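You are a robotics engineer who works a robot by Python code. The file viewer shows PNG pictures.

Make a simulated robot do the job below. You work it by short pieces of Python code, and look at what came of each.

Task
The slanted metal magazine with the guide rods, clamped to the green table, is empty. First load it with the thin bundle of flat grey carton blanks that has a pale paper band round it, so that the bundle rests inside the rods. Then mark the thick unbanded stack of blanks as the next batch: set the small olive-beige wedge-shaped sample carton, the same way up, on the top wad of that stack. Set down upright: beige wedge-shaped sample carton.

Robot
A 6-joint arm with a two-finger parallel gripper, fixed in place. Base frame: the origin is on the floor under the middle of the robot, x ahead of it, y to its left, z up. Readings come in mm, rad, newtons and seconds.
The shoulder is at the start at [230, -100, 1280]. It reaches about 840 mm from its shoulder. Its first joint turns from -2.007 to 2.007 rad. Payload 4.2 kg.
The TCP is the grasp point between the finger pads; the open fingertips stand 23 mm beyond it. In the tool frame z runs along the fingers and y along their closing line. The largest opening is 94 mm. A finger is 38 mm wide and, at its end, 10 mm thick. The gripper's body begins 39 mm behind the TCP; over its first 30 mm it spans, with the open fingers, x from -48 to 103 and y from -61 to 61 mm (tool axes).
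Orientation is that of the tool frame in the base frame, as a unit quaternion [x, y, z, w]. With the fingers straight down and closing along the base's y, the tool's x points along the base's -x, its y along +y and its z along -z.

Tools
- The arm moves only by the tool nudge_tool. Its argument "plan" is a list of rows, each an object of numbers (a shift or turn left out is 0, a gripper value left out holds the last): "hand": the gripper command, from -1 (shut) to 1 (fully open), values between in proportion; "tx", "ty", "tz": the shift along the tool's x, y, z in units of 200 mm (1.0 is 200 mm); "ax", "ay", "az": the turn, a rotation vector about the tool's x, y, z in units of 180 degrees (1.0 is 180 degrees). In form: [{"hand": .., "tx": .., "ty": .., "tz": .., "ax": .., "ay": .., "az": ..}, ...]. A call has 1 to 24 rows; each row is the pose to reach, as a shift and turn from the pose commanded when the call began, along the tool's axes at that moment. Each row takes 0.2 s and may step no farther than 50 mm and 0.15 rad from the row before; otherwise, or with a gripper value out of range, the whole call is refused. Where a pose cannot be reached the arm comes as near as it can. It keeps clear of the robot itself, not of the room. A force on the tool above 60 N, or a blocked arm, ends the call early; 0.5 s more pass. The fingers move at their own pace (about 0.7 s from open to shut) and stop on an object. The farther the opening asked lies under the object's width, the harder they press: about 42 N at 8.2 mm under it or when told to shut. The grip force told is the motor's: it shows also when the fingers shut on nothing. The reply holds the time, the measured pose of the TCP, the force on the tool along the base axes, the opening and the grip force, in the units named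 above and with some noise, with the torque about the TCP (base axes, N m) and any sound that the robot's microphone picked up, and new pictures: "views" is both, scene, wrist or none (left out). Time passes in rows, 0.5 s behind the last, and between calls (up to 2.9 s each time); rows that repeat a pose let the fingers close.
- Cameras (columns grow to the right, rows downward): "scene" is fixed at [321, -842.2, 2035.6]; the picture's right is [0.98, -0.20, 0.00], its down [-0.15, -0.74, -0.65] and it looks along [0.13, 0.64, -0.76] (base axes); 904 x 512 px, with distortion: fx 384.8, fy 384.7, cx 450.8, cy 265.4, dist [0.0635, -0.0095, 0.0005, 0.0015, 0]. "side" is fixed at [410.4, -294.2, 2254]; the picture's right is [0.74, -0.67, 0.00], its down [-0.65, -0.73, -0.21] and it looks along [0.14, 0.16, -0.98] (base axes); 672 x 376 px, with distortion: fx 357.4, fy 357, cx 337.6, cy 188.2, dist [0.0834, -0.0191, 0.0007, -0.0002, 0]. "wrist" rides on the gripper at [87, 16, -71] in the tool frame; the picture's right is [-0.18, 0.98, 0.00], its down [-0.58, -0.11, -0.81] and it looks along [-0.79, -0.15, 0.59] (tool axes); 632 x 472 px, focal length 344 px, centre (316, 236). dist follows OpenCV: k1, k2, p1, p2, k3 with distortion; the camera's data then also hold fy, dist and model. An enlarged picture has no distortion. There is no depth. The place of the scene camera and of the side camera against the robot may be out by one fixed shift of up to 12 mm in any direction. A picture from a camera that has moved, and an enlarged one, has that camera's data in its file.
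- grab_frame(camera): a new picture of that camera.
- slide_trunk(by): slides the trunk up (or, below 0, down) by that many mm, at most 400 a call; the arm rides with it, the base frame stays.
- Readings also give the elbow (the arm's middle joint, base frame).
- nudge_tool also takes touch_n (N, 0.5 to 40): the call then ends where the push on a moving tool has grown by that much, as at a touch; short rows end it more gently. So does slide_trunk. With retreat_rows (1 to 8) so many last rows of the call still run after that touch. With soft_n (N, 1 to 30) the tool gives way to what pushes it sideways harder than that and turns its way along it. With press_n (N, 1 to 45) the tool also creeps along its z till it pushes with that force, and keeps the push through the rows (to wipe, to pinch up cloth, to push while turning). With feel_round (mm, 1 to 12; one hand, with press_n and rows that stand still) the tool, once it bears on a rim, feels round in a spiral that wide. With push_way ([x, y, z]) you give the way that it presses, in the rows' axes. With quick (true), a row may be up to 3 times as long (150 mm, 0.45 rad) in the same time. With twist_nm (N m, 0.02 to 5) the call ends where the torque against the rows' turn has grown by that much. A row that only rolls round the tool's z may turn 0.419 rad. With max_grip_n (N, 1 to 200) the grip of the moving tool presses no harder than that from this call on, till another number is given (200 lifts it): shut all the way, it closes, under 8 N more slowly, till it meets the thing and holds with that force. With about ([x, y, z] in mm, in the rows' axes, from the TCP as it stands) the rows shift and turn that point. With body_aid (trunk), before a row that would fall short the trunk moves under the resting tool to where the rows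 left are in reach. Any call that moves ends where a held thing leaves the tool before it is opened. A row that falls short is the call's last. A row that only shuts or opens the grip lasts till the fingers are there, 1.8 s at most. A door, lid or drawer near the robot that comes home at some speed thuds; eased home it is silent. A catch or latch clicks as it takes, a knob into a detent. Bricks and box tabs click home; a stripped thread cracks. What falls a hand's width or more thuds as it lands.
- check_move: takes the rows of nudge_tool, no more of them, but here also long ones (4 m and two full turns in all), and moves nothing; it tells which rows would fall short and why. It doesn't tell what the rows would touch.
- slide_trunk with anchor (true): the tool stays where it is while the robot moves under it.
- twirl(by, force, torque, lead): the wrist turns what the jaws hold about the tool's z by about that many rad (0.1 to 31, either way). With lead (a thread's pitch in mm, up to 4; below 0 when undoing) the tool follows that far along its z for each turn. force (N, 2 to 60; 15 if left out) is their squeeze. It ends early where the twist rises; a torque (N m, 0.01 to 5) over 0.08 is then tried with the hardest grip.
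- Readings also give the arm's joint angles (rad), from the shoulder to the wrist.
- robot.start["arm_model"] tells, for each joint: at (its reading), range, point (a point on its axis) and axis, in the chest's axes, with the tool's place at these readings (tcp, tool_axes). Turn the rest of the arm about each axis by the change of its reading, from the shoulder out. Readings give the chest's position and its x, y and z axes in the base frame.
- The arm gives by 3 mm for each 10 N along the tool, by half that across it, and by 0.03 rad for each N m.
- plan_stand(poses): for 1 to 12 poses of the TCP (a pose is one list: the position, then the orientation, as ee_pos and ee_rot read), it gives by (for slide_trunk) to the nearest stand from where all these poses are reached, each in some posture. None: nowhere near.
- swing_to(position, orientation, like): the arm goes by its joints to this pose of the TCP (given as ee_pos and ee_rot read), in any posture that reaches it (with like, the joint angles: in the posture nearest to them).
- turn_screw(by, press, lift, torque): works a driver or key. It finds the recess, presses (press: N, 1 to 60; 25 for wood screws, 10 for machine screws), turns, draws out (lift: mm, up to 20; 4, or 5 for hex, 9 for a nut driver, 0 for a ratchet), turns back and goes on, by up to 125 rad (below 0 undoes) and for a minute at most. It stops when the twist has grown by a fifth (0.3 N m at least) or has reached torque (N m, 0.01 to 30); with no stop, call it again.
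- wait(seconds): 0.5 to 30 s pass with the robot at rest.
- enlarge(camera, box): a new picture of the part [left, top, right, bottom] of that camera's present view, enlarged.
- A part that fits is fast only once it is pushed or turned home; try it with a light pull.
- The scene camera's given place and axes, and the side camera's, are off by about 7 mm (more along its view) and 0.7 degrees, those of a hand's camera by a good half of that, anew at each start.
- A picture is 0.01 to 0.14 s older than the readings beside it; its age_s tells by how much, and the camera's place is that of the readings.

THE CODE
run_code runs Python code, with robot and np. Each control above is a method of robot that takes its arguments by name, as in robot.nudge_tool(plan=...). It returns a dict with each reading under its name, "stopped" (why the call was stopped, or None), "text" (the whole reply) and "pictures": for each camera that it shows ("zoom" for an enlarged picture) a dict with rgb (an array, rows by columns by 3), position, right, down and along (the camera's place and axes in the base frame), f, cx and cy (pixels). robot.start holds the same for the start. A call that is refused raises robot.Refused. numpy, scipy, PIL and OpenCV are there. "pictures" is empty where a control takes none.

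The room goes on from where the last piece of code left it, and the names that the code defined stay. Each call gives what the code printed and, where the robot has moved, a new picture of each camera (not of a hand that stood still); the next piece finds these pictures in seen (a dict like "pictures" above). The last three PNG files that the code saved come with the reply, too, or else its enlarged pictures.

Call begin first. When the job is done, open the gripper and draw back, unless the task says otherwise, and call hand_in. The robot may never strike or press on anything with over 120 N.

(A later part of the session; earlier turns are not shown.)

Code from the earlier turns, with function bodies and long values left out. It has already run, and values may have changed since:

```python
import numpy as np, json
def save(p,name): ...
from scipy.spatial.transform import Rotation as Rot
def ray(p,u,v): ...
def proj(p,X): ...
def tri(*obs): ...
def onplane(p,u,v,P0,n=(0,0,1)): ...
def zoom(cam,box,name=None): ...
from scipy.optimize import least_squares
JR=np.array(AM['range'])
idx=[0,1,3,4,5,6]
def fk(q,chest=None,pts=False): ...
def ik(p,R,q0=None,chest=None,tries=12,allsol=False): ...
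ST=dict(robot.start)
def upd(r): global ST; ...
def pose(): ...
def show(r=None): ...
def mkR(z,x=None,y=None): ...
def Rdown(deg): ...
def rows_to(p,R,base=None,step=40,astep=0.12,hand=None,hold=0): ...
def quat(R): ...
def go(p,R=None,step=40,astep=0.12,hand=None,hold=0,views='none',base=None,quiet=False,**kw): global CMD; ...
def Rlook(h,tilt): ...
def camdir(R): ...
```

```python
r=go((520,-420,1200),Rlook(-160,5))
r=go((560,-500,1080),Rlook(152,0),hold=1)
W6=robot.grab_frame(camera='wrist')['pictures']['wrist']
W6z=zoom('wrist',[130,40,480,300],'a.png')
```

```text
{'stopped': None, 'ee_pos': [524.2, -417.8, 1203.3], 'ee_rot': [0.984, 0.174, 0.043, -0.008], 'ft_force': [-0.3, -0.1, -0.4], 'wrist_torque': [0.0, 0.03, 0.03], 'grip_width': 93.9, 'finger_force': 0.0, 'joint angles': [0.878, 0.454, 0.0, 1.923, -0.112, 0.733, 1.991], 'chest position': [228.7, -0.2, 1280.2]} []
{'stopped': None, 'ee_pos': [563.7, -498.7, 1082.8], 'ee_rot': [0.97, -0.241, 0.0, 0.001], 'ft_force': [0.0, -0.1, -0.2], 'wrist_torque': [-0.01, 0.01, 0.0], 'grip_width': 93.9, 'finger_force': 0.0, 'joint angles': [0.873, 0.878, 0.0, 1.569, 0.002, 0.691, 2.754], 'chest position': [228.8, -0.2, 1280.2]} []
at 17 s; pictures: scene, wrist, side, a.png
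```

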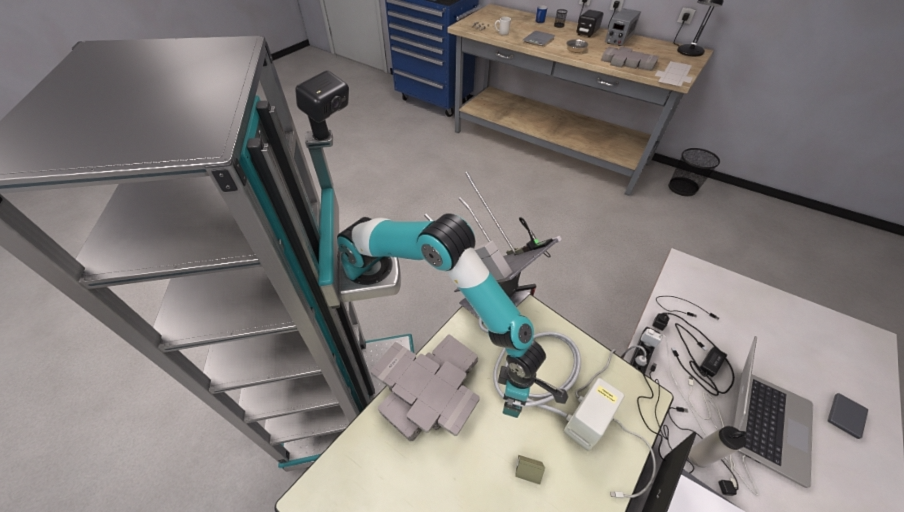

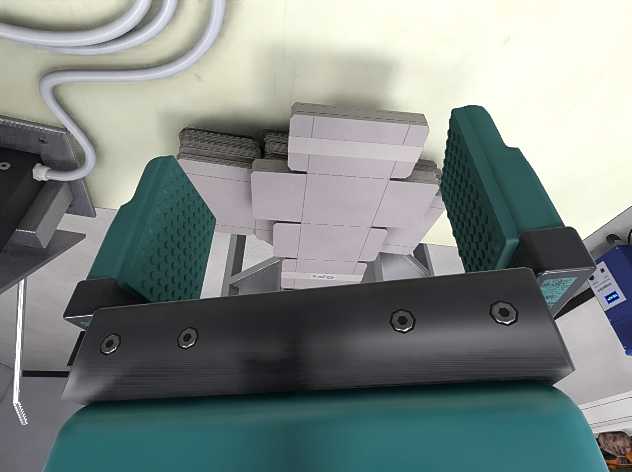

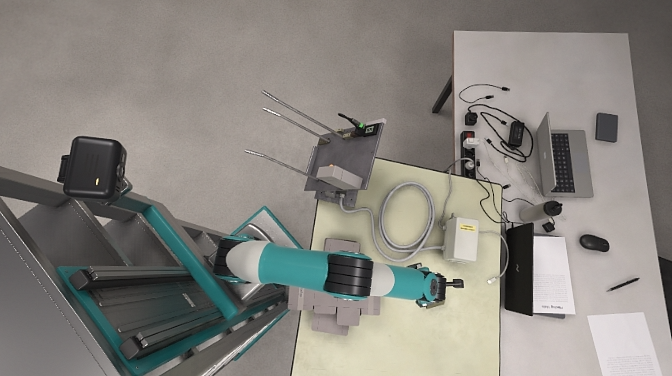

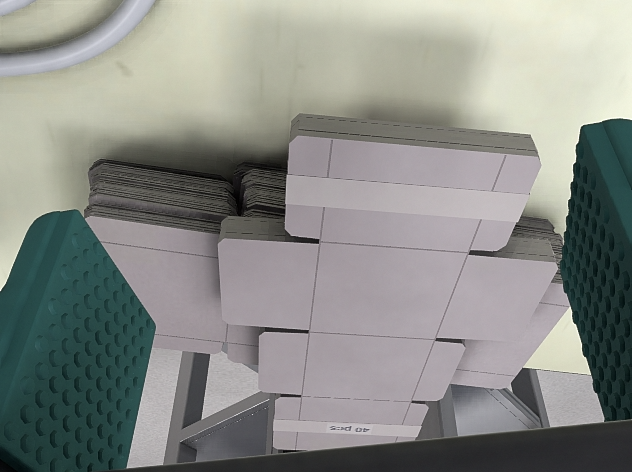

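```python
OBS={
's_lr':[('W1z',391,72),('W2z',384,176),('W3z',314,28),('W4z',442,111)],
's_ll':[('W1z',175,57),('W3z',153,126),('Dm',299,273)],
's_hm':[('W1z',275,436),('W3z',335,400),('W4z',224,383),('Dm',472,188),('Sm',549,274)],
's_hl':[('W1z',165,432),('W3z',248,429),('Dm',451,269),('Sm',485,325)],
's1':[('W1z',386,263),('W2z',379,338),('W3z',376,201),('W4z',375,267)],
's2':[('W1z',386,283),('W2z',378,355),('W3z',381,220),('W4z',364,285)],
'A0':[('W1z',198,143),('W2z',218,237),('W3z',189,183),('W4z',279,52),('Dm',331,260),('Sm',373,345)],
'B0':[('W1z',366,152),('W2z',362,244),('W3z',318,112),('W4z',402,163),('Dm',358,157)],
'C0':[('W1z',363,253),('W2z',359,331),('W3z',350,205),('W4z',366,250),('Dm',397,149),('Sm',496,265)],
'Ct':[('W1z',553,53),('W3z',112,33),('W4',629,132),('Dm',187,30),('Sm',358,35)],
'At':[('W2z',185,89),('Dm',141,183),('Sm',241,156),('W6',24,422)],
'Bt':[('W2z',470,111),('W4',585,29),('Dm',188,72),('Sm',339,108)],
'Bb':[('W2z',428,184),('W4',514,64),('Dm',234,90),('Sm',367,139)],
'Cb':[('W1z',482,125),('W4',545,138),('Dm',229,55),('Sm',382,79)],
'Ab':[('Dm',187,196),('Sm',273,190),('W6',17,404)],
'LL':[('W1z',158,47),('W2z',184,157),('W3z',139,126),('Dm',294,286),('Sm',325,373)],
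'LR':[('W1z',410,67),('W2z',400,170),('W3z',329,11),('W4z',455,116)],
'HL':[('W1z',145,441),('W3z',238,440),('Dm',457,284),('Sm',484,335)],
'c12R':[('Sb',386,161),('Db',273,175),('W5z',208,281),('W6z',303,397),('W1b',212,194)],
'c12L':[('Sb',315,250),('Db',269,257),('W5z',226,380),('W6z',412,402),('W1b',89,210)],
'c23R':[('Sb',471,217),('Db',346,178),('W5z',319,275),('W6z',309,331),('W1b',289,291)],
'c23L':[('Sb',401,312),('Db',342,260),('W5z',327,376),('W6z',435,339),('W1b',177,305)],
'c34R':[('Sb',562,275),('Db',419,182),('W5z',436,268),('W6z',320,242),('W1b',356,374)],
'c34L':[('Sb',493,375),('Db',416,264),('W5z',433,372),('W6z',469,253),('W1b',253,386)],
'e4R':[('W6z',332,139),('Db',481,185)],'e4L':[('W6z',507,155),('Db',478,267)],
'e1R':[('W5z',89,287),('Db',191,171),('W1b',101,58)],
'smudge':[('W6z',124,68),('Sb',686,232)],
}
def camtype(n): return {'W':0,'S':1,'D':2}[n[0]]
def corr(p,c):
    M=np.stack([p['right'],p['down'],p['along']],1)
    U,_,Vt=np.linalg.svd(M);M=U@Vt
    M2=M@Rot.from_rotvec(c[3:]).as_matrix()
    q=dict(p);q['position']=np.array(p['position'])+M@c[:3];q['right'],q['down'],q['along']=M2.T
    return q
def BA():
    keys=list(OBS);X0=np.array([tri(*[(globals()[n],u,v) for n,u,v in OBS[k]])[0] for k in keys])
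    names=sorted({n for k in keys for n,_,_ in OBS[k]})
    def f(x,ret=False):
        C=x[:18].reshape(3,6);P=x[18:].reshape(-1,3);cams={n:corr(globals()[n],C[camtype(n)]) for n in names};res=[];d={}
        for k,Xk in zip(keys,P):
            d[k]=[]
            for n,u,v in OBS[k]:
                e=proj(cams[n],Xk)[0]-(u,v);res+=list(e/1.5);d[k].append((n,np.round(e,1).tolist()))
        res+=list(C[0,:3]/3)+list(C[0,3:]/0.006)+list(C[1:,:3].ravel()/9)+list(C[1:,3:].ravel()/0.01)
        return d if ret else np.array(res)
    s=least_squares(f,np.r_[np.zeros(18),X0.ravel()],loss='soft_l1',x_scale='jac',max_nfev=30)
    return s.x[:18].reshape(3,6),dict(zip(keys,s.x[18:].reshape(-1,3))),f(s.x,True)
CC,X,RES=BA();print(CC)
for k in X: print(k,X[k].round(1),max(np.hypot(*e) for n,e in RES[k]).round(1))
```

```text
[[  0.719  -0.481  -2.263  -0.001   0.      0.007]
 [  0.581   6.456 -10.527  -0.006  -0.001  -0.015]
 [ -1.175  -0.147   2.798   0.      0.001   0.001]]
s_lr [709.2 149.3 821.3] 2.2
s_ll [532.1  34.5 822.3] 3.7
s_hm [ 746.9  -94.4 1109.1] 1.6
s_hl [ 654.5 -153.4 1110.1] 1.0
s1 [777.3  52.6 966. ] 1.2
s2 [784.6  41.1 981. ] 3.2
A0 [578.    6.8 887.7] 1.9
B0 [716.1  98.  887.1] 1.9
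C0 [749.5  48.  967.4] 2.0
Ct [ 603.5  282.1 1181.4] 3.1
At [ 438.   217.  1060.1] 2.5
Bt [ 588.8  304.3 1045.2] 1.1
Bb [ 618.5  248.7 1030.7] 1.8
Cb [ 627.   238.  1145.3] 2.8
Ab [ 471.2  163.6 1046.2] 2.1
LL [514.6  27.8 814. ] 2.3
LR [723.1 163.  814.5] 2.0
HL [ 644.6 -172.1 1115.4] 1.7
c12R [ 320.1 -272.1  885.8] 2.1
c12L [ 256.1 -336.1  885.8] 1.2
c23R [ 379.3 -331.4  885.1] 0.7
c23L [ 315.2 -395.6  885.1] 1.2
c34R [ 439.8 -391.4  885.8] 1.1
c34L [ 375.7 -455.7  885.8] 0.8
e4R [ 489.8 -441.6  887.5] 0.4
e4L [ 425.6 -504.7  886.4] 0.1
e1R [ 254.3 -206.2  885.7] 2.3
smudge [ 558.8 -341.1  804. ] 0.1
at 17 s; pictures: none, as the robot has not moved
```

```python
def C(n): return corr(globals()[n],CC[camtype(n)])
pl=np.array([X[k] for k in ['s_lr','s_ll','s_hm','s_hl','s1','s2','LL','LR','HL']])
c=pl.mean(0);n=np.linalg.svd(pl-c)[2][2];n*=np.sign(n[2]);print('n',n,np.degrees(np.arccos(n[2])),(pl-c)@n)
v=np.cross([0,0,1],n);v/=np.linalg.norm(v)
if v[0]<0:v=-v
u=np.cross(v,n);print(u,v,np.degrees(np.arctan2(v[1],v[0])))
mid=(X['A0']+X['B0'])/2;MO=mid-n*((mid-c)@n);MR=np.stack([u,v,n],1);print(MO,np.linalg.det(MR))
def toM(P): return (np.array(P)-MO)@MR
def frM(P): return MO+np.array(P,float)@MR.T
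for k in list(X)[:18]: print(k,toM(X[k]).round(1))
def onM(nm,a,b,h=0): return toM(onplane(C(nm),a,b,MO+n*h,n)).round(1)
def triM(*o):
    P,e=tri(*[(C(a),b,c) for a,b,c in o]);return toM(P).round(1),e
print('ledge base',onM('W1z',219,70),onM('W1z',354,81),onM('W3z',182,113))
print('ledge top',triM(('W1z',219,58),('W2z',237,168),('W3z',174,108)),triM(('W1z',354,68),('W2z',351,177),('W3z',274,49)))
print('D top', triM(('W1z',126,306),('W4z',201,181),('W3z',143,345)),triM(('W1z',174,308),('W4z',249,212),('W3z',173,336)),triM(('W1z',169,426),('W4z',191,338),('W3z',203,430)),triM(('W1z',123,425),('W3z',172,438)))
print('D orange',triM(('W1z',179,376),('W4z',216,286),('W3z',199,387)))
print('D base',onM('W3z',235,335),onM('W3z',257,413))
print('brass blocks',onM('W1z',354,264,10),onM('W1z',354,309,10),onM('W1z',351,344,20),onM('W1z',344,372,10),onM('W1z',341,436,10),onM('W1z',361,81,10),onM('W1z',397,162,10),onM('W1z',394,234,10))
bu=(X['c12R']+X['c12L']-X['c34R']-X['c34L']);bu[2]=0;bu/=np.linalg.norm(bu);bv=np.cross([0,0,1],bu)
BO=(X['c34R']+X['c34L'])/2;BO[2]=885.7;BR=np.stack([bu,bv,[0,0,1]],1);print(BO,bu)
def toB(P): return (np.array(P)-BO)@BR
def frB(P): return BO+np.array(P,float)@BR.T
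def onB(nm,a,b,h=0): return toB(onplane(C(nm),a,b,885.7+h)).round(1)
for k in list(X)[18:]: print(k,toB(X[k]).round(1))
print('outline W5z')
for a in [(84,268),(92,260),(194,256),(203,266),(206,244),(214,235),(302,231),(312,239),(317,201),(326,193),(424,186),(434,195),(438,247),(448,238),(334,430),(428,428),(326,400),(230,402),(521,388),(438,390),(122,397)]: print(a,onB('W5z',*a))
print('W6z',onB('W6z',299,137),onB('W6z',534,157),onB('W6z',289,144),onB('W6z',541,164),onB('W6z',219,246),onB('W6z',228,238))
print('thick',[ (h,onB('W6z',300,114,h)) for h in (-14,-18,-22,-26)])
```

```text
n [-0.42   0.664  0.619] 51.77514420974612 [ 1.907  0.675  2.283  2.55  -1.47  -2.9   -1.592  0.933 -2.387]
[ 0.331 -0.523  0.786] [ 0.845  0.535 -0.   ] 32.32447372259205
[648.998  49.437 884.581] 1.0
s_lr [-82.  104.3   1.9]
s_ll [ -79.8 -106.8    0.7]
s_hm [283.9   5.9   2.3]
s_hl [ 285.  -103.9    2.6]
s1 [104.8 110.1  -1.5]
s2 [125.  110.1  -2.9]
A0 [  1.2 -82.7   3.5]
B0 [-1.2 82.7  5.6]
C0 [99.1 84.2  8. ]
Ct [ 96.5  86.  357.2]
At [-19.5 -88.7 308.5]
Bt [-27.   85.4 293.8]
Bb [  0.5  80.8 235.5]
Cb [ 98.9  82.2 295.7]
Ab [  8.4 -89.3 250.5]
LL [ -88.6 -125.1   -1.6]
LR [-89.9 123.3   0.9]
HL [ 295.7 -122.2   -2.4]
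ledge base [-70.8 -67.4  -0. ] [-71.7  66.    0. ] [-76.7 -65.8   0. ]
ledge top (array([-74.4, -65.4,  16.7]), [2.0, 1.3, 1.5]) (array([-72.5,  62.8,  20.9]), [1.2, 1.1, 0.7])
D top (array([ 177.3, -125. ,  114.4]), [1.8, 1.3, 2.2]) (array([178.1, -87.5, 117.3]), [0.9, 0.5, 0.6]) (array([271.6, -86.7, 117.2]), [1.4, 1.0, 1.0]) (array([ 271.2, -124.7,  113.6]), [1.8, 1.8])
D orange (array([231.3, -82.3, 107.9]), [0.5, 0.4, 0.4])
D base [179.7 -84.9   0. ] [271.2 -87.6   0. ]
brass blocks [110.3  74.2  10. ] [154.3  76.7  10. ] [189.8  73.7  20. ] [216.9  70.1  10. ] [280.6  70.7  10. ] [-67.1  71.2  10. ] [  8.  111.4  10. ] [ 78.3 112.5  10. ]
[ 407.767 -423.547  885.7  ] [-0.708  0.706  0.   ]
c12R [169.  -45.2   0.1]
c12L [169.1  45.2   0.1]
c23R [ 85.3 -45.1  -0.6]
c23L [85.3 45.6 -0.6]
c34R [  0.1 -45.4   0.1]
c34L [-0.1 45.4  0.1]
e4R [-70.8 -45.2   1.8]
e4L [-69.9  44.8   0.7]
e1R [262.1 -45.4  -0. ]
smudge [ -48.7 -165.   -81.7]
outline W5z
(84, 268) [260.9 -62.3   0. ]
(92, 260) [252.9 -68.2   0. ]
(194, 256) [175.4 -66.1   0. ]
(203, 266) [170.1 -57.8   0. ]
(206, 244) [164.8 -74.7   0. ]
(214, 235) [157.8 -81.1   0. ]
(302, 231) [ 94.3 -79.6   0. ]
(312, 239) [ 87.7 -73.2   0. ]
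(317, 201) [  82.  -100.3    0. ]
(326, 193) [  75.5 -105.4    0. ]
(424, 186) [   9.5 -105.2    0. ]
(434, 195) [  2.7 -98.6   0. ]
(438, 247) [ -1.1 -61.    0. ]
(448, 238) [ -7.9 -67.3   0. ]
(334, 430) [ 82.9 102.3   0. ]
(428, 428) [  2.1 103.7   0. ]
(326, 400) [87.6 69.6  0. ]
(230, 402) [169.7  67.7   0. ]
(521, 388) [-71.5  65.2   0. ]
(438, 390) [-5.1 63.9  0. ]
(122, 397) [262.9  57.8   0. ]
W6z [-69.  -61.4   0. ] [-69.7  59.4   0. ] [-64.5 -66.2   0. ] [-65.9  64.6   0. ] [   9.4 -104.1    0. ] [  2.5 -98.6   0. ]
thick [(-14, array([-72.8, -61.5, -14. ])), (-18, array([-70.2, -61.5, -18. ])), (-22, array([-67.7, -61.4, -22. ])), (-26, array([-65.1, -61.4, -26. ]))]
at 17 s; pictures: none, as the robot has not moved
```

```python
def triC(*o):
    P,e=tri(*[(C(a),b,c) for a,b,c in o]);return P.round(1),e
print('stack crease',triC(('W5z',251,189),('W1b',341,215),('Db',313,123)), triC(('W5z',247,41),('W1b',469,209),('Db',323,43),('Sb',541,67)))
print('stack outline')
for a in [(220,42),(420,45),(228,183),(218,192),(410,175),(240,441),(380,446)]: print(a,onB('W5z',*a,-18))
for a in [(308,41),(413,58),(298,118),(288,124),(263,331),(372,346),(268,282),(418,287)]: print('Db',a,onB('Db',*a,-18))
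print('W1b long flap',onB('W1b',190,87,-78),onB('W1b',205,88,-78),onB('W1b',250,130,-78),onB('W1b',345,125,-78),onB('W1b',370,133,-78),onB('W1b',478,125,-78))
print('table edge',[onB('W5z',*a,-81) for a in [(150,0),(178,245),(207,470)]],[onB('W1b',*a,-81) for a in [(180,70),(630,45)]])
for nm in ['S0','D0']: globals()[nm]=robot.start['pictures']['scene' if nm=='S0' else 'side']
def grasp_pose(ub,vb,alpha,h=-9,O=None,Rb=None):
    O=BO if O is None else O;Rb=BR if Rb is None else Rb
    a=np.radians(alpha);z=Rb@np.array([-np.cos(a),np.sin(a),0])
    return O+Rb@np.array([ub,vb,h]),mkR(z,y=Rb[:,2])
ch=np.array([228.7,-0.2,1395])
for al,ub,vb in [(0,245,0),(30,240,-45),(45,240,-45),(60,238,-45),(75,235,-45),(90,235,-45)]:
    p,R=grasp_pose(ub,vb,al);print(al,p,[(q.round(2),round(e,1)) for q,e in ik(p,R,chest=ch,allsol=True)])
    print('   ',robot.plan_stand(poses=[list(map(float,p))+quat(R)])['text'])
```

```text
stack crease (array([ 391.6, -257.8,  864.5]), [1.5, 0.4, 1.5]) (array([ 463. , -197.6,  863.8]), [0.7, 0.6, 1.5, 1.1])
stack outline
(220, 42) [ 136.4 -200.2  -18. ]
(420, 45) [  11.7 -187.7  -18. ]
(228, 183) [ 145.4 -112.   -18. ]
(218, 192) [ 153.7 -106.2  -18. ]
(410, 175) [  17.3 -108.   -18. ]
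(240, 441) [172.3 126.2 -18. ]
(380, 446) [ 42.9 137.7 -18. ]
Db (308, 41) [ 138.6 -201.5  -18. ]
Db (413, 58) [  11.9 -187.8  -18. ]
Db (298, 118) [ 145.1 -110.6  -18. ]
Db (288, 124) [ 156.5 -103.   -18. ]
Db (263, 331) [170.6 128.6 -18. ]
Db (372, 346) [ 45.9 138.3 -18. ]
Db (268, 282) [168.4  75.4 -18. ]
Db (418, 287) [ -3.8  72.  -18. ]
W1b long flap [203.9 -21.3 -78. ] [201.8 -31.1 -78. ] [168.9 -41.2 -78. ] [ 163.  -110.9  -78. ] [ 154.8 -125.2  -78. ] [ 149.9 -205.1  -78. ]
table edge [array([ 193.2, -225.2,  -81. ]), array([210.7, -44.2, -81. ]), array([232.5, 218.8, -81. ])] [array([214.5, -20.7, -81. ]), array([ 188.5, -331.4,  -81. ])]
0 [ 234.37  -250.462  876.7  ] [(array([-1.95,  2.34,  0.  ,  1.6 ,  0.18,  0.75, -1.7 ]), np.float64(119.9))]
    by: None
30 [ 269.699 -222.146  876.7  ] [(array([-1.78,  2.32,  0.  ,  1.56,  0.07,  0.83, -1.62]), np.float64(0.0))]
    by: 100.0
45 [ 269.699 -222.146  876.7  ] [(array([-1.33,  2.31,  0.  ,  1.54,  0.36,  0.83, -1.84]), np.float64(0.0))]
    by: 0.0
60 [ 271.115 -223.559  876.7  ] [(array([-0.93,  2.29,  0.  ,  1.49,  0.59,  0.84, -2.03]), np.float64(0.0))]
    by: 0.0
75 [ 273.238 -225.678  876.7  ] [(array([-0.6 ,  2.27,  0.  ,  1.42,  0.75,  0.88, -2.19]), np.float64(0.0))]
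    by: 0.0
90 [ 273.238 -225.678  876.7  ] [(array([-0.34,  2.24,  0.  ,  1.35,  0.84,  0.95, -2.3 ]), np.float64(0.0))]
    by: 0.0
at 17 s; pictures: scene, wrist, side
```

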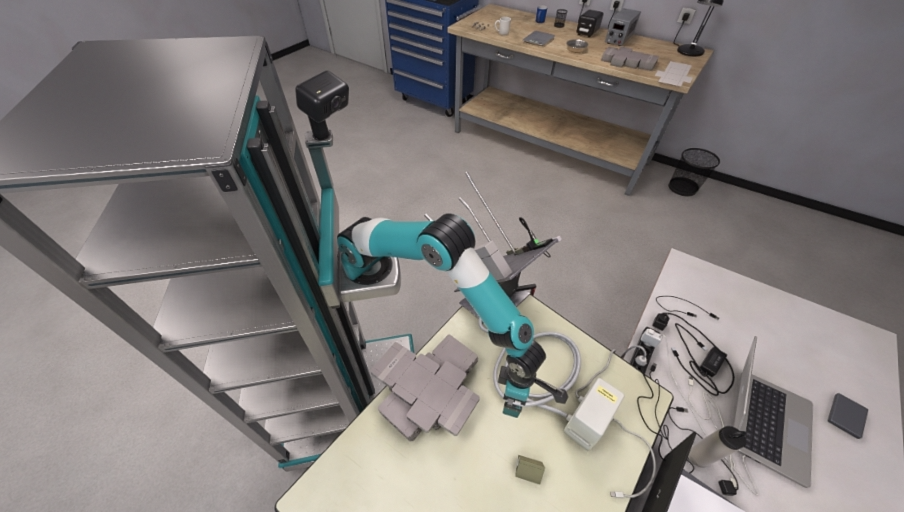

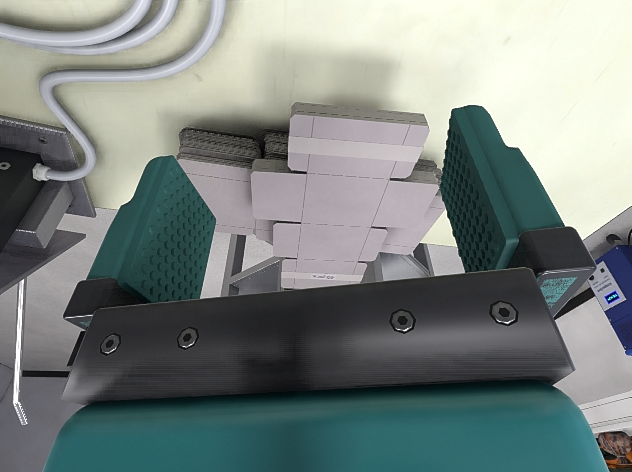

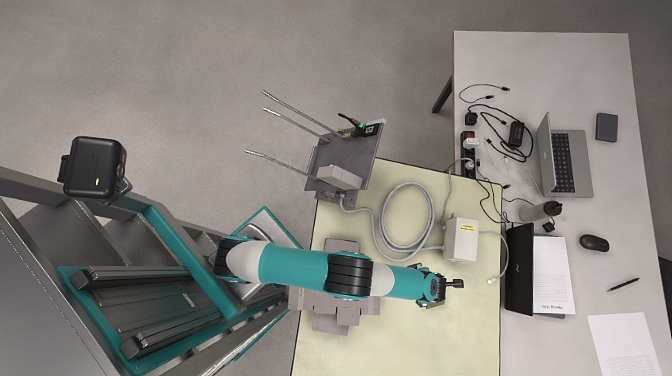

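```python
Sr=zoom('scene',[220,50,430,400],'a.png');Dr=zoom('side',[40,120,320,376],'b.png')
print(triC(('S0',411,336),('D0',265,207)),triC(('S0',263,105),('D0',85,275)),triC(('S0',253,143),('D0',130,345)),triC(('S0',322,92),('D0',92,165)))
Ww=zoom('wrist',[0,60,180,440],'c.png')
```

```text
(array([324.1, 258.2, 129.8]), [0.4, 0.4]) (array([  94.2,  -23.1, 1629.9]), [4.5, 4.5]) (array([  88.5, -160.7, 1629.8]), [2.3, 2.3]) (array([ 186.8,  175.7, 1557.1]), [1.0, 1.0])
at 17 s; pictures: a.png, b.png, c.png
```

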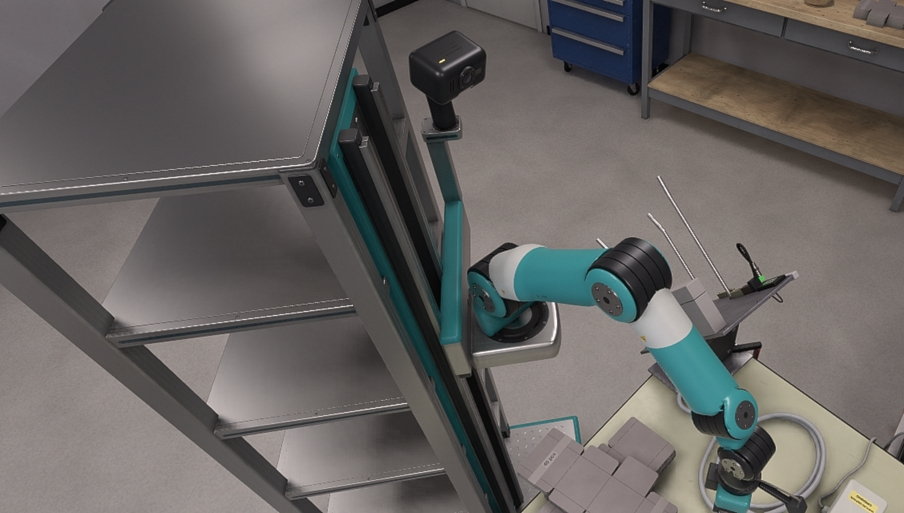

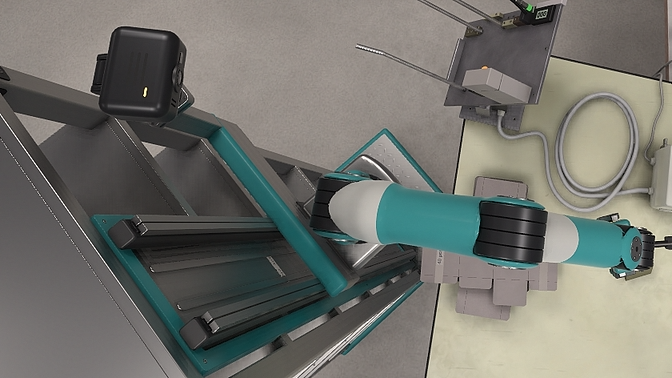

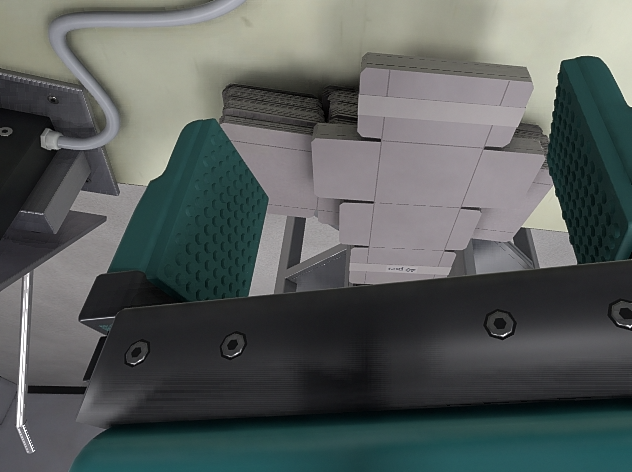

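```python
def sdbox(P,O,R,lo,hi):
    q=(P-O)@R;lo=np.array(lo,float);hi=np.array(hi,float);d=np.abs(q-(lo+hi)/2)-(hi-lo)/2
    return np.linalg.norm(np.maximum(d,0),axis=1)+np.minimum(d.max(1),0)
def sdcap(P,a,b,r):
    a=np.array(a,float);b=np.array(b,float);t=np.clip((P-a)@(b-a)/((b-a)@(b-a)),0,1)
    return np.linalg.norm(P-a-t[:,None]*(b-a),axis=1)-r
I3=np.eye(3);Z3=np.zeros(3)
def Rz(d): return Rot.from_rotvec([0,0,np.radians(d)]).as_matrix()
SO=frB([91.5,-30,-20]);SR=BR@Rz(-5.7)  # stack frame: x across, y along
TO=frB([211,-44,-81]);TR=BR@Rz(-5.0)
def env(P,cz):
    return {'table':sdbox(P,TO,TR,(-750,-440,-30),(0,900,0)),
    'stack':np.minimum(sdbox(P,SO,SR,(-80,-175,-62),(76,172,0)),sdbox(P,SO,SR,(-110,5,-62),(112,100,0))),
    'plate':sdbox(P,MO,MR,(-90,-125,-10),(297,125,0)),'stand':sdbox(P,MO,MR,(-60,-75,-170),(200,75,-10)),
    'D':sdbox(P,MO,MR,(165,-126,0),(273,-82,118)),'sensor':sdbox(P,MO,MR,(185,78,0),(240,125,110)),
    'A':np.minimum(sdcap(P,frM([0,-83,0]),frM([0,-84,245]),5),sdcap(P,frM([0,-84,245]),X['At'],5)),
    'B':np.minimum(sdcap(P,frM([0,83,0]),X['Bb'],5),sdcap(P,X['Bb'],X['Bt'],5)),
    'C':sdcap(P,frM([99,83,0]),X['Ct'],5),
    'col':sdbox(P,Z3,I3,(-400,-270,0),(110,270,1680))}
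def selfenv(P,cz):
    return {'plat':sdbox(P,Z3,I3,(110,-198,cz-155),(328,-2,cz-95)),'sh':sdcap(P,(229,-100,cz-80),(229,-100,cz),65),
    'brk':sdbox(P,Z3,I3,(110,-195,cz-150),(165,195,cz+60)),'head':np.minimum(sdcap(P,(150,176,cz),(170,176,cz+230),30),sdcap(P,(170,176,cz+277),(200,176,cz+277),75))}
def seg(a,b,n): return np.linspace(a,b,n)
GP=np.array([[x,y,z] for x in (-38,0,40,93) for y in (-51,0,51) for z in (-49,-60)]+[[95,16,-80],[80,16,-100],[50,8,-120]]+[[x,y,z] for x in (-9,9) for y in (-45,45) for z in (-25,0,13)],float)
GRr=np.r_[np.full(24,10.),[28,20,15],np.full(12,10.)]
# bundle outline in B frame
OUT=np.array([(-70,-66),(-70,66),(0,66),(2,105),(83,105),(86,70),(168,70),(262,67),(262,-67),(170,-67),(168,-80),(86,-80),(83,-105),(2,-105),(0,-66)],float)
BP=[]
for a,b in zip(OUT,np.roll(OUT,-1,0)):
    for q in seg(a,b,max(2,int(np.linalg.norm(a-b)/15)+1)): BP+=[[*q,0],[*q,-20]]
for a in range(-50,260,30):
    for b in (-40,0,40): BP.append([a,b,-20])
BP=np.array(BP)
def clear(q,cz,hold=None,skip=()):
    p,R,J=fk(q,np.array([228.7,-0.2,cz]),True)
    up=seg(J[1],J[3],8)[2:];fo=np.r_[seg(J[3],J[4],6),seg(J[4],J[5],3),seg(J[5],p-R[:,2]*85,4)]
    P=np.r_[up,J[3][None],fo,p+GP@R.T];rr=np.r_[np.full(6,52.),72,np.full(13,46.),GRr]
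    o={('arm',k):(d-rr).min() for k,d in env(P,cz).items()}
    o.update({('arm',k):(d-rr)[6:].min() for k,d in selfenv(P,cz).items()})
    if hold is not None:
        Q=p+(hold[0]+BP@hold[1].T)@R.T
        o.update({('bun',k):d.min() for k,d in {**env(Q,cz),**selfenv(Q,cz)}.items()})
        o[('bun','upper')]=sdcap(Q,J[1],J[3],55).min()
    return sorted([(round(float(v)),k[0]+'-'+k[1]) for k,v in o.items() if k[0]+'-'+k[1] not in skip])
def holdof(p,R,O,Rb): return R.T@(O-p),R.T@Rb
def test(p,R,cz,hold=None,q0=None,skip=()):
    q,e=ik(p,R,q0=q0,chest=np.array([228.7,-0.2,cz]));print(p.round(0),q.round(2),round(e,1),clear(q,cz,hold,skip)[:5]);return q
qg=np.array([-1.33,2.31,0,1.54,.36,.83,-1.84])
for cz in (1390,1340):
  for al in (40,50,60):
    p,R=grasp_pose(240,-45,al,-10);test(p,R,cz,q0=qg);test(p-R[:,2]*80,R,cz,q0=qg)
print('regrasp')
for rot,cu,cv in [(-20,95,-70),(-15,95,-100),(-30,100,-40),(-25,100,-60),(-10,95,-110)]:
    Rb=BR@Rz(rot);O=frB([cu,cv,0])-Rb@np.array([92,0,0]);print(rot,cu,cv)
    p,R=grasp_pose(240,-45,50,-10,O,Rb);test(p,R,1390,q0=qg);test(p-R[:,2]*70,R,1390,q0=qg)
    p,R=grasp_pose(238,0,0,-10,O,Rb);test(p,R,1390,q0=qg);test(p-R[:,2]*70,R,1390,q0=qg)
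print('insert')
for cz in (1390,1280):
  for nn in (410,300,200,70):
    O=frM([7,-4,nn]);p,R=grasp_pose(238,0,0,-10,O,MR);test(p,R,cz,holdof(p,R,O,MR),q0=np.array([-.3,.5,0,1.2,.5,1.3,0]))
```

```text
[ 270. -222.  876.] [-1.48  2.3   0.    1.57  0.27  0.82 -1.77] 0.0 [(12, 'arm-stack'), (15, 'arm-table'), (69, 'arm-brk'), (69, 'arm-col'), (101, 'arm-plat')]
[ 263. -142.  876.] [-1.55  2.19  0.    1.5   0.21  1.01 -1.75] 0.0 [(35, 'arm-brk'), (52, 'arm-col'), (73, 'arm-table'), (91, 'arm-stack'), (111, 'arm-plat')]
[ 270. -222.  876.] [-1.19  2.29  0.    1.55  0.44  0.82 -1.9 ] 0.0 [(10, 'arm-table'), (12, 'arm-stack'), (89, 'arm-plat'), (92, 'arm-col'), (93, 'arm-A')]
[ 277. -142.  876.] [-1.31  2.18  0.    1.48  0.35  1.03 -1.87] 0.0 [(48, 'arm-table'), (84, 'arm-brk'), (86, 'arm-col'), (88, 'arm-stack'), (103, 'arm-plat')]
[ 270. -222.  876.] [-0.94  2.28  0.    1.51  0.57  0.84 -2.01] 0.0 [(10, 'arm-table'), (12, 'arm-stack'), (74, 'arm-plat'), (78, 'arm-A'), (107, 'arm-col')]
[ 290. -145.  876.] [-1.08  2.18  0.    1.44  0.48  1.05 -1.99] 0.0 [(23, 'arm-table'), (63, 'arm-stack'), (77, 'arm-A'), (86, 'arm-plat'), (103, 'arm-col')]
[ 270. -222.  876.] [-1.46  2.19  0.    1.8   0.26  0.71 -1.74] 0.0 [(12, 'arm-stack'), (15, 'arm-table'), (52, 'arm-brk'), (75, 'arm-col'), (109, 'arm-plat')]
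[ 263. -142.  876.] [-1.54  2.06  0.    1.73  0.19  0.91 -1.72] 0.0 [(14, 'arm-brk'), (55, 'arm-col'), (73, 'arm-table'), (91, 'arm-stack'), (113, 'arm-head')]
[ 270. -222.  876.] [-1.17  2.18  0.    1.78  0.42  0.71 -1.85] 0.0 [(10, 'arm-table'), (12, 'arm-stack'), (60, 'arm-A'), (93, 'arm-plat'), (96, 'arm-col')]
[ 277. -142.  876.] [-1.29  2.05  0.    1.71  0.32  0.93 -1.83] 0.0 [(48, 'arm-table'), (78, 'arm-brk'), (82, 'arm-A'), (88, 'arm-stack'), (90, 'arm-col')]
[ 270. -222.  876.] [-0.92  2.15  0.    1.75  0.54  0.73 -1.95] 0.0 [(10, 'arm-table'), (12, 'arm-stack'), (43, 'arm-A'), (79, 'arm-plat'), (114, 'arm-col')]
[ 290. -145.  876.] [-1.06  2.04  0.    1.68  0.44  0.95 -1.93] 0.0 [(23, 'arm-table'), (49, 'arm-A'), (63, 'arm-stack'), (98, 'arm-plat'), (108, 'arm-col')]
regrasp
-20 95 -70
[ 368. -154.  876.] [-0.75  2.23  0.    1.14  1.07  1.12 -2.6 ] 0.0 [(10, 'arm-table'), (19, 'arm-stack'), (43, 'arm-plate'), (60, 'arm-A'), (73, 'arm-plat')]
[398. -90. 876.] [-0.88  2.25  0.    0.92  1.34  1.3  -2.91] 15.5 [(19, 'arm-table'), (24, 'arm-plate'), (41, 'arm-A'), (73, 'arm-plat'), (73, 'arm-stack')]
[ 328. -175.  876.] [-1.7   2.28  0.    1.53  0.48  0.84 -1.94] 0.0 [(17, 'arm-col'), (19, 'arm-table'), (39, 'arm-brk'), (48, 'arm-stack'), (102, 'arm-plat')]
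[ 299. -111.  876.] [-1.8   2.19  0.    1.47  0.4   1.02 -1.91] 0.0 [(-14, 'arm-col'), (10, 'arm-brk'), (75, 'arm-table'), (105, 'arm-plat'), (116, 'arm-stack')]
-15 95 -100
[ 376. -135.  876.] [-0.85  2.24  0.    1.1   1.11  1.15 -2.65] 0.0 [(10, 'arm-table'), (45, 'arm-stack'), (50, 'arm-plate'), (64, 'arm-A'), (73, 'arm-plat')]
[400. -69. 876.] [-0.97  2.24  0.    0.92  1.34  1.3  -2.91] 19.0 [(14, 'arm-plate'), (23, 'arm-table'), (48, 'arm-A'), (65, 'arm-stand'), (76, 'arm-plat')]
[ 338. -159.  876.] [-1.76  2.28  0.    1.52  0.52  0.84 -1.98] 0.0 [(1, 'arm-col'), (22, 'arm-table'), (34, 'arm-brk'), (54, 'arm-stack'), (100, 'arm-plat')]
[303. -99. 876.] [-1.87  2.18  0.    1.46  0.44  1.03 -1.95] 0.0 [(-32, 'arm-col'), (9, 'arm-brk'), (81, 'arm-table'), (101, 'arm-plat'), (123, 'arm-stack')]
-30 100 -40
[ 370. -170.  876.] [-0.58  2.26  0.    1.02  1.22  1.17 -2.76] 0.0 [(-2, 'arm-stack'), (10, 'arm-table'), (22, 'arm-plate'), (54, 'arm-A'), (67, 'arm-D')]
[ 410. -113.  876.] [-0.7   2.23  0.    0.92  1.35  1.29 -2.93] 23.7 [(12, 'arm-A'), (13, 'arm-plate'), (24, 'arm-table'), (47, 'arm-stand'), (52, 'arm-stack')]
[ 327. -184.  876.] [-1.45  2.28  0.    1.51  0.59  0.84 -2.03] 0.0 [(17, 'arm-table'), (41, 'arm-stack'), (67, 'arm-brk'), (75, 'arm-col'), (102, 'arm-plat')]
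[ 309. -116.  876.] [-1.58  2.19  0.    1.45  0.5   1.02 -2.01] 0.0 [(30, 'arm-brk'), (44, 'arm-col'), (64, 'arm-table'), (105, 'arm-stack'), (111, 'arm-plat')]
-25 100 -60
[ 371. -156.  876.] [-0.68  2.24  0.    1.07  1.15  1.17 -2.69] 0.0 [(10, 'arm-table'), (14, 'arm-stack'), (29, 'arm-plate'), (55, 'arm-A'), (73, 'arm-plat')]
[406. -95. 876.] [-0.8   2.23  0.    0.93  1.33  1.31 -2.91] 21.4 [(23, 'arm-A'), (23, 'arm-table'), (24, 'arm-plate'), (64, 'arm-stand'), (66, 'arm-stack')]
[ 329. -173.  876.] [-1.57  2.27  0.    1.51  0.55  0.85 -2.  ] 0.0 [(19, 'arm-table'), (47, 'arm-col'), (48, 'arm-stack'), (50, 'arm-brk'), (104, 'arm-plat')]
[ 305. -108.  876.] [-1.69  2.18  0.    1.45  0.47  1.03 -1.98] 0.0 [(15, 'arm-brk'), (16, 'arm-col'), (73, 'arm-table'), (110, 'arm-plat'), (114, 'arm-stack')]
-10 95 -110
[ 370. -132.  876.] [-0.92  2.22  0.    1.17  1.02  1.11 -2.54] 0.0 [(10, 'arm-table'), (53, 'arm-stack'), (56, 'arm-plate'), (70, 'arm-A'), (75, 'arm-plat')]
[388. -64. 876.] [-1.06  2.26  0.    0.92  1.33  1.31 -2.9 ] 12.3 [(23, 'arm-plate'), (29, 'arm-table'), (49, 'arm-A'), (71, 'arm-stand'), (81, 'arm-plat')]
[ 334. -159.  876.] [-1.9   2.28  0.    1.54  0.43  0.85 -1.9 ] 0.0 [(-32, 'arm-col'), (24, 'arm-table'), (33, 'arm-brk'), (57, 'arm-stack'), (93, 'arm-plat')]
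[ 294. -102.  876.] [-1.95  2.18  0.    1.48  0.4   1.01 -1.92] 8.7 [(-53, 'arm-col'), (9, 'arm-brk'), (83, 'arm-table'), (94, 'arm-plat'), (125, 'arm-stack')]
insert
[ 559.  185. 1325.] [-0.33  0.58  0.    1.88 -0.86  0.65  0.31] 0.0 [(28, 'bun-C'), (79, 'bun-A'), (94, 'bun-B'), (127, 'arm-col'), (143, 'arm-C')]
[ 605.  112. 1256.] [-0.15  0.75  0.    1.84 -0.81  0.68  0.07] 0.0 [(1, 'bun-C'), (12, 'bun-A'), (18, 'bun-B'), (113, 'arm-D'), (137, 'arm-sensor')]
[ 647.   45. 1195.] [ 0.    0.94  0.    1.69 -0.79  0.74 -0.09] 0.0 [(1, 'bun-C'), (3, 'bun-B'), (5, 'bun-A'), (20, 'arm-D'), (62, 'bun-D')]
[ 701.  -41. 1114.] [ 0.17  1.23  0.    1.33 -0.82  0.89 -0.16] 0.0 [(-2, 'bun-D'), (-1, 'arm-plate'), (2, 'bun-C'), (3, 'bun-B'), (5, 'bun-A')]
[ 559.  185. 1325.] [-0.3   0.45  0.    1.7  -1.11  0.84  0.66] 0.0 [(28, 'bun-C'), (79, 'bun-A'), (94, 'bun-B'), (117, 'arm-col'), (143, 'arm-C')]
[ 605.  112. 1256.] [-0.12  0.57  0.    1.74 -1.03  0.86  0.36] 0.0 [(1, 'bun-C'), (12, 'bun-A'), (18, 'bun-B'), (113, 'arm-D'), (129, 'arm-col')]
[ 647.   45. 1195.] [ 0.02  0.74  0.    1.67 -0.97  0.9   0.15] 0.0 [(1, 'bun-C'), (3, 'bun-B'), (5, 'bun-A'), (20, 'arm-D'), (62, 'bun-D')]
[ 701.  -41. 1114.] [ 0.18  1.01  0.    1.39 -0.99  0.99  0.04] 0.0 [(-2, 'bun-D'), (-1, 'arm-plate'), (2, 'bun-C'), (3, 'bun-B'), (5, 'bun-A')]
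at 17 s; pictures: none, as the robot has not moved
```

```python
def ik1(p,R,q0,cz): return ik(p,R,q0=q0,chest=np.array([228.7,-0.2,cz]),tries=1)
def jm(q): return float(np.min(np.minimum(q[idx]-JR[idx,0],JR[idx,1]-q[idx])))
res=[]
for al in (38,45):
  for rot in (-22,-27,-32):
    for cu,cv in [(95,-20),(95,-40),(95,-60),(105,-30),(105,-50),(85,-40),(85,-60)]:
        Rb=BR@Rz(rot);O=frB([cu,cv,0])-Rb@np.array([92,0,0]);out=[];m=9
        for ub,vb,a in [(240,-42,al),(262,-35,al/2),(238,0,0),(255,0,0)]:
            p,R=grasp_pose(ub,vb,a,-10,O,Rb);q,e=ik1(p,R,qg,1390);m=min(m,jm(q));out+=clear(q,1390,skip=('arm-table',))[:1]
        res.append((min(out),round(m,2),al,rot,cu,cv,out))
res.sort(key=lambda a:-min(a[0][0],a[1]*150))
for r_ in res[:12]:print(r_)
for al in (35,38,42):
    p,R=grasp_pose(240,-42,al,-10);test(p,R,1390,q0=qg);test(p-R[:,2]*60+np.array([15,0,0]),R,1390,q0=qg)
```

```text
((27, 'arm-stack'), 0.34, 38, -27, 95, -60, [(27, 'arm-stack'), (50, 'arm-stack'), (41, 'arm-stack'), (53, 'arm-brk')])
((22, 'arm-stack'), 0.3, 38, -22, 85, -60, [(22, 'arm-stack'), (48, 'arm-stack'), (36, 'arm-col'), (26, 'arm-col')])
((21, 'arm-stack'), 0.31, 38, -32, 105, -50, [(21, 'arm-stack'), (51, 'arm-stack'), (45, 'arm-stack'), (60, 'arm-stack')])
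((20, 'arm-stack'), 0.28, 45, -27, 95, -60, [(20, 'arm-stack'), (51, 'arm-stack'), (41, 'arm-stack'), (53, 'arm-brk')])
((19, 'arm-stack'), 0.28, 38, -27, 85, -60, [(19, 'arm-stack'), (40, 'arm-stack'), (31, 'arm-stack'), (47, 'arm-stack')])
((18, 'arm-stack'), 0.18, 45, -27, 85, -60, [(18, 'arm-stack'), (41, 'arm-stack'), (31, 'arm-stack'), (47, 'arm-stack')])
((17, 'arm-col'), 0.26, 38, -22, 95, -60, [(23, 'arm-stack'), (58, 'arm-stack'), (25, 'arm-col'), (17, 'arm-col')])
((17, 'arm-stack'), 0.37, 38, -27, 105, -50, [(17, 'arm-stack'), (59, 'arm-stack'), (50, 'arm-stack'), (42, 'arm-brk')])
((15, 'arm-stack'), 0.3, 45, -22, 85, -60, [(15, 'arm-stack'), (48, 'arm-stack'), (36, 'arm-col'), (26, 'arm-col')])
((14, 'arm-stack'), 0.26, 45, -22, 95, -60, [(14, 'arm-stack'), (58, 'arm-stack'), (25, 'arm-col'), (17, 'arm-col')])
((21, 'arm-stack'), 0.09, 38, -32, 95, -60, [(21, 'arm-stack'), (42, 'arm-stack'), (36, 'arm-stack'), (51, 'arm-stack')])
((13, 'arm-stack'), 0.19, 45, -32, 105, -50, [(13, 'arm-stack'), (51, 'arm-stack'), (45, 'arm-stack'), (60, 'arm-stack')])
[ 268. -224.  876.] [-1.64  2.31  0.    1.58  0.15  0.82 -1.68] 0.0 [(12, 'arm-stack'), (19, 'arm-table'), (30, 'arm-col'), (50, 'arm-brk'), (101, 'arm-plat')]
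[ 272. -165.  876.] [-1.61  2.22  0.    1.53  0.23  0.95 -1.76] 0.0 [(33, 'arm-brk'), (36, 'arm-col'), (51, 'arm-table'), (68, 'arm-stack'), (108, 'arm-plat')]
[ 268. -224.  876.] [-1.55  2.31  0.    1.58  0.21  0.82 -1.73] 0.0 [(11, 'arm-stack'), (18, 'arm-table'), (52, 'arm-col'), (60, 'arm-brk'), (101, 'arm-plat')]
[ 275. -165.  876.] [-1.53  2.22  0.    1.53  0.28  0.95 -1.8 ] 0.0 [(44, 'arm-brk'), (50, 'arm-table'), (56, 'arm-col'), (68, 'arm-stack'), (108, 'arm-plat')]
[ 268. -224.  876.] [-1.43  2.31  0.    1.57  0.29  0.82 -1.78] 0.0 [(11, 'arm-stack'), (13, 'arm-table'), (76, 'arm-brk'), (76, 'arm-col'), (100, 'arm-plat')]
[ 279. -164.  876.] [-1.43  2.22  0.    1.51  0.34  0.95 -1.85] 0.0 [(44, 'arm-table'), (62, 'arm-brk'), (67, 'arm-stack'), (77, 'arm-col'), (106, 'arm-plat')]
at 17 s; pictures: none, as the robot has not moved
```

```python
r=go((540,-400,1280),Rlook(-160,0))
r=upd(robot.slide_trunk(by=110));CMD=None;show(r);CZ=ST['chest position'][2]
def jpath(ws,dp=35,da=0.10):
    out=[np.array(ws[0],float)]
    for a,b in zip(ws[:-1],ws[1:]):
        a=np.array(a,float);b=np.array(b,float);n=1
        while True:
            qs=[a+(b-a)*i/n for i in range(n+1)];F=[fk(q) for q in qs]
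            if all(np.linalg.norm(x[0]-y[0])<dp and Rot.from_matrix(x[1].T@y[1]).magnitude()<da for x,y in zip(F[:-1],F[1:])):break
            n+=1
        out+=qs[1:]
    return out
def mkrows(poses,b):
    rows=[]
    for p,R in poses:
        a=b[1].T@(p-b[0])/200;w=Rot.from_matrix(b[1].T@R).as_rotvec()/np.pi
        rows.append(dict(zip(['tx','ty','tz','ax','ay','az'],map(float,np.r_[a,w]))))
    return rows
def follow(poses,chunk=20,**kw):
    global CMD
    for i in range(0,len(poses),chunk):
        b=CMD or pose();part=poses[i:i+chunk]
        r=upd(robot.nudge_tool(plan=mkrows(part,b),**kw))
        e=np.linalg.norm(pose()[0]-part[-1][0]);show(r)
        if r['stopped'] or e>15: CMD=None;print('HALT',e,r['text']);return False
        CMD=part[-1]
    return True
pG,RG=grasp_pose(240,-42,40,-10)
pPre=pG-RG[:,2]*80+np.array([15,0,0]);qPre=test(pPre,RG,CZ,q0=qg)
ws=[ST['joint angles'],[0.3,0.4,0,1.7,0,1.05,0.8],[-0.6,0.45,0,1.7,0,1.0,-0.8],[-1.25,0.9,0,1.6,0.1,0.9,-1.7],[-1.42,1.6,0,1.45,0.25,1.0,-1.8],qPre]
qs=jpath(ws);print(len(qs))
for q in qs[::4]: print(fk(q)[0].round(),q.round(2),clear(q,CZ)[:3])
```

```text
{'stopped': None, 'ee_pos': [544.6, -398.6, 1278.5], 'ee_rot': [0.984, 0.176, 0.0, 0.002], 'ft_force': [0.2, -0.3, -0.1], 'wrist_torque': [0.04, 0.02, 0.05], 'grip_width': 93.9, 'finger_force': 0.0, 'joint angles': [0.759, 0.346, 0.0, 1.808, 0.002, 0.984, 2.028], 'chest position': [228.8, -0.4, 1280.2]} []
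{'stopped': None, 'ee_pos': [545.1, -398.3, 1390.4], 'ee_rot': [0.985, 0.174, 0.001, 0.001], 'ft_force': [-0.5, 0.3, 0.1], 'wrist_torque': [0.02, -0.03, -0.02], 'grip_width': 93.9, 'finger_force': 0.1, 'joint angles': [0.761, 0.347, 0.0, 1.803, 0.0, 0.99, 2.03], 'chest position': [230.1, 1.4, 1388.9]} []
[ 276. -145.  876.] [-1.5   2.19  0.    1.5   0.29  1.   -1.82] 0.0 [(44, 'arm-brk'), (64, 'arm-table'), (65, 'arm-col'), (88, 'arm-stack'), (110, 'arm-plat')]
79
[ 544. -397. 1389.] [0.76 0.35 0.   1.8  0.   0.99 2.03] [(98, 'arm-col'), (215, 'arm-sh'), (239, 'arm-brk')]
[ 578. -365. 1391.] [0.65 0.36 0.   1.78 0.   1.   1.74] [(102, 'arm-col'), (215, 'arm-sh'), (245, 'arm-brk')]
[ 609. -328. 1392.] [0.54 0.37 0.   1.75 0.   1.02 1.45] [(106, 'arm-col'), (215, 'arm-sh'), (251, 'arm-brk')]
[ 636. -288. 1393.] [0.44 0.38 0.   1.73 0.   1.03 1.16] [(109, 'arm-col'), (215, 'arm-sh'), (243, 'arm-head')]
[ 659. -244. 1395.] [0.33 0.4  0.   1.71 0.   1.05 0.87] [(112, 'arm-col'), (215, 'arm-sh'), (235, 'arm-head')]
[ 677. -186. 1392.] [0.19 0.41 0.   1.7  0.   1.04 0.61] [(115, 'arm-col'), (215, 'arm-sh'), (221, 'arm-head')]
[ 687. -121. 1388.] [0.05 0.41 0.   1.7  0.   1.04 0.35] [(116, 'arm-col'), (203, 'arm-head'), (207, 'arm-D')]
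[ 686.  -55. 1385.] [-0.1   0.42  0.    1.7   0.    1.03  0.1 ] [(117, 'arm-col'), (184, 'arm-head'), (202, 'arm-D')]
[ 677.   11. 1381.] [-0.24  0.43  0.    1.7   0.    1.02 -0.16] [(116, 'arm-col'), (163, 'arm-head'), (197, 'arm-D')]
[ 658.   74. 1377.] [-0.38  0.44  0.    1.7   0.    1.01 -0.42] [(115, 'arm-col'), (141, 'arm-head'), (213, 'arm-D')]
[ 630.  134. 1374.] [-0.53  0.45  0.    1.7   0.    1.   -0.67] [(112, 'arm-col'), (116, 'arm-head'), (204, 'arm-C')]
[ 595.  194. 1349.] [-0.68  0.51  0.    1.69  0.01  0.99 -0.91] [(91, 'arm-head'), (111, 'arm-col'), (161, 'arm-C')]
[ 550.  251. 1302.] [-0.84  0.62  0.    1.66  0.04  0.96 -1.14] [(63, 'arm-head'), (90, 'arm-C'), (111, 'arm-col')]
[ 493.  296. 1254.] [-1.01  0.73  0.    1.64  0.06  0.94 -1.36] [(35, 'arm-head'), (82, 'arm-C'), (106, 'arm-col')]
[ 429.  328. 1205.] [-1.17  0.84  0.    1.61  0.09  0.91 -1.59] [(11, 'arm-head'), (97, 'arm-C'), (99, 'arm-col')]
[ 378.  318. 1123.] [-1.28  1.04  0.    1.57  0.13  0.92 -1.72] [(33, 'arm-head'), (92, 'arm-A'), (93, 'arm-col')]
[ 343.  255. 1018.] [-1.35  1.32  0.    1.51  0.19  0.96 -1.76] [(24, 'arm-A'), (60, 'arm-head'), (74, 'arm-brk')]
[313. 165. 933.] [-1.42  1.6   0.    1.45  0.25  1.   -1.8 ] [(36, 'arm-A'), (53, 'arm-head'), (54, 'arm-brk')]
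[293.  46. 886.] [-1.45  1.84  0.    1.47  0.27  1.   -1.81] [(35, 'arm-brk'), (78, 'arm-col'), (78, 'arm-head')]
[280. -80. 871.] [-1.49  2.07  0.    1.49  0.29  1.   -1.82] [(30, 'arm-brk'), (71, 'arm-col'), (111, 'arm-table')]
at 21 s; pictures: scene, wrist, side
```

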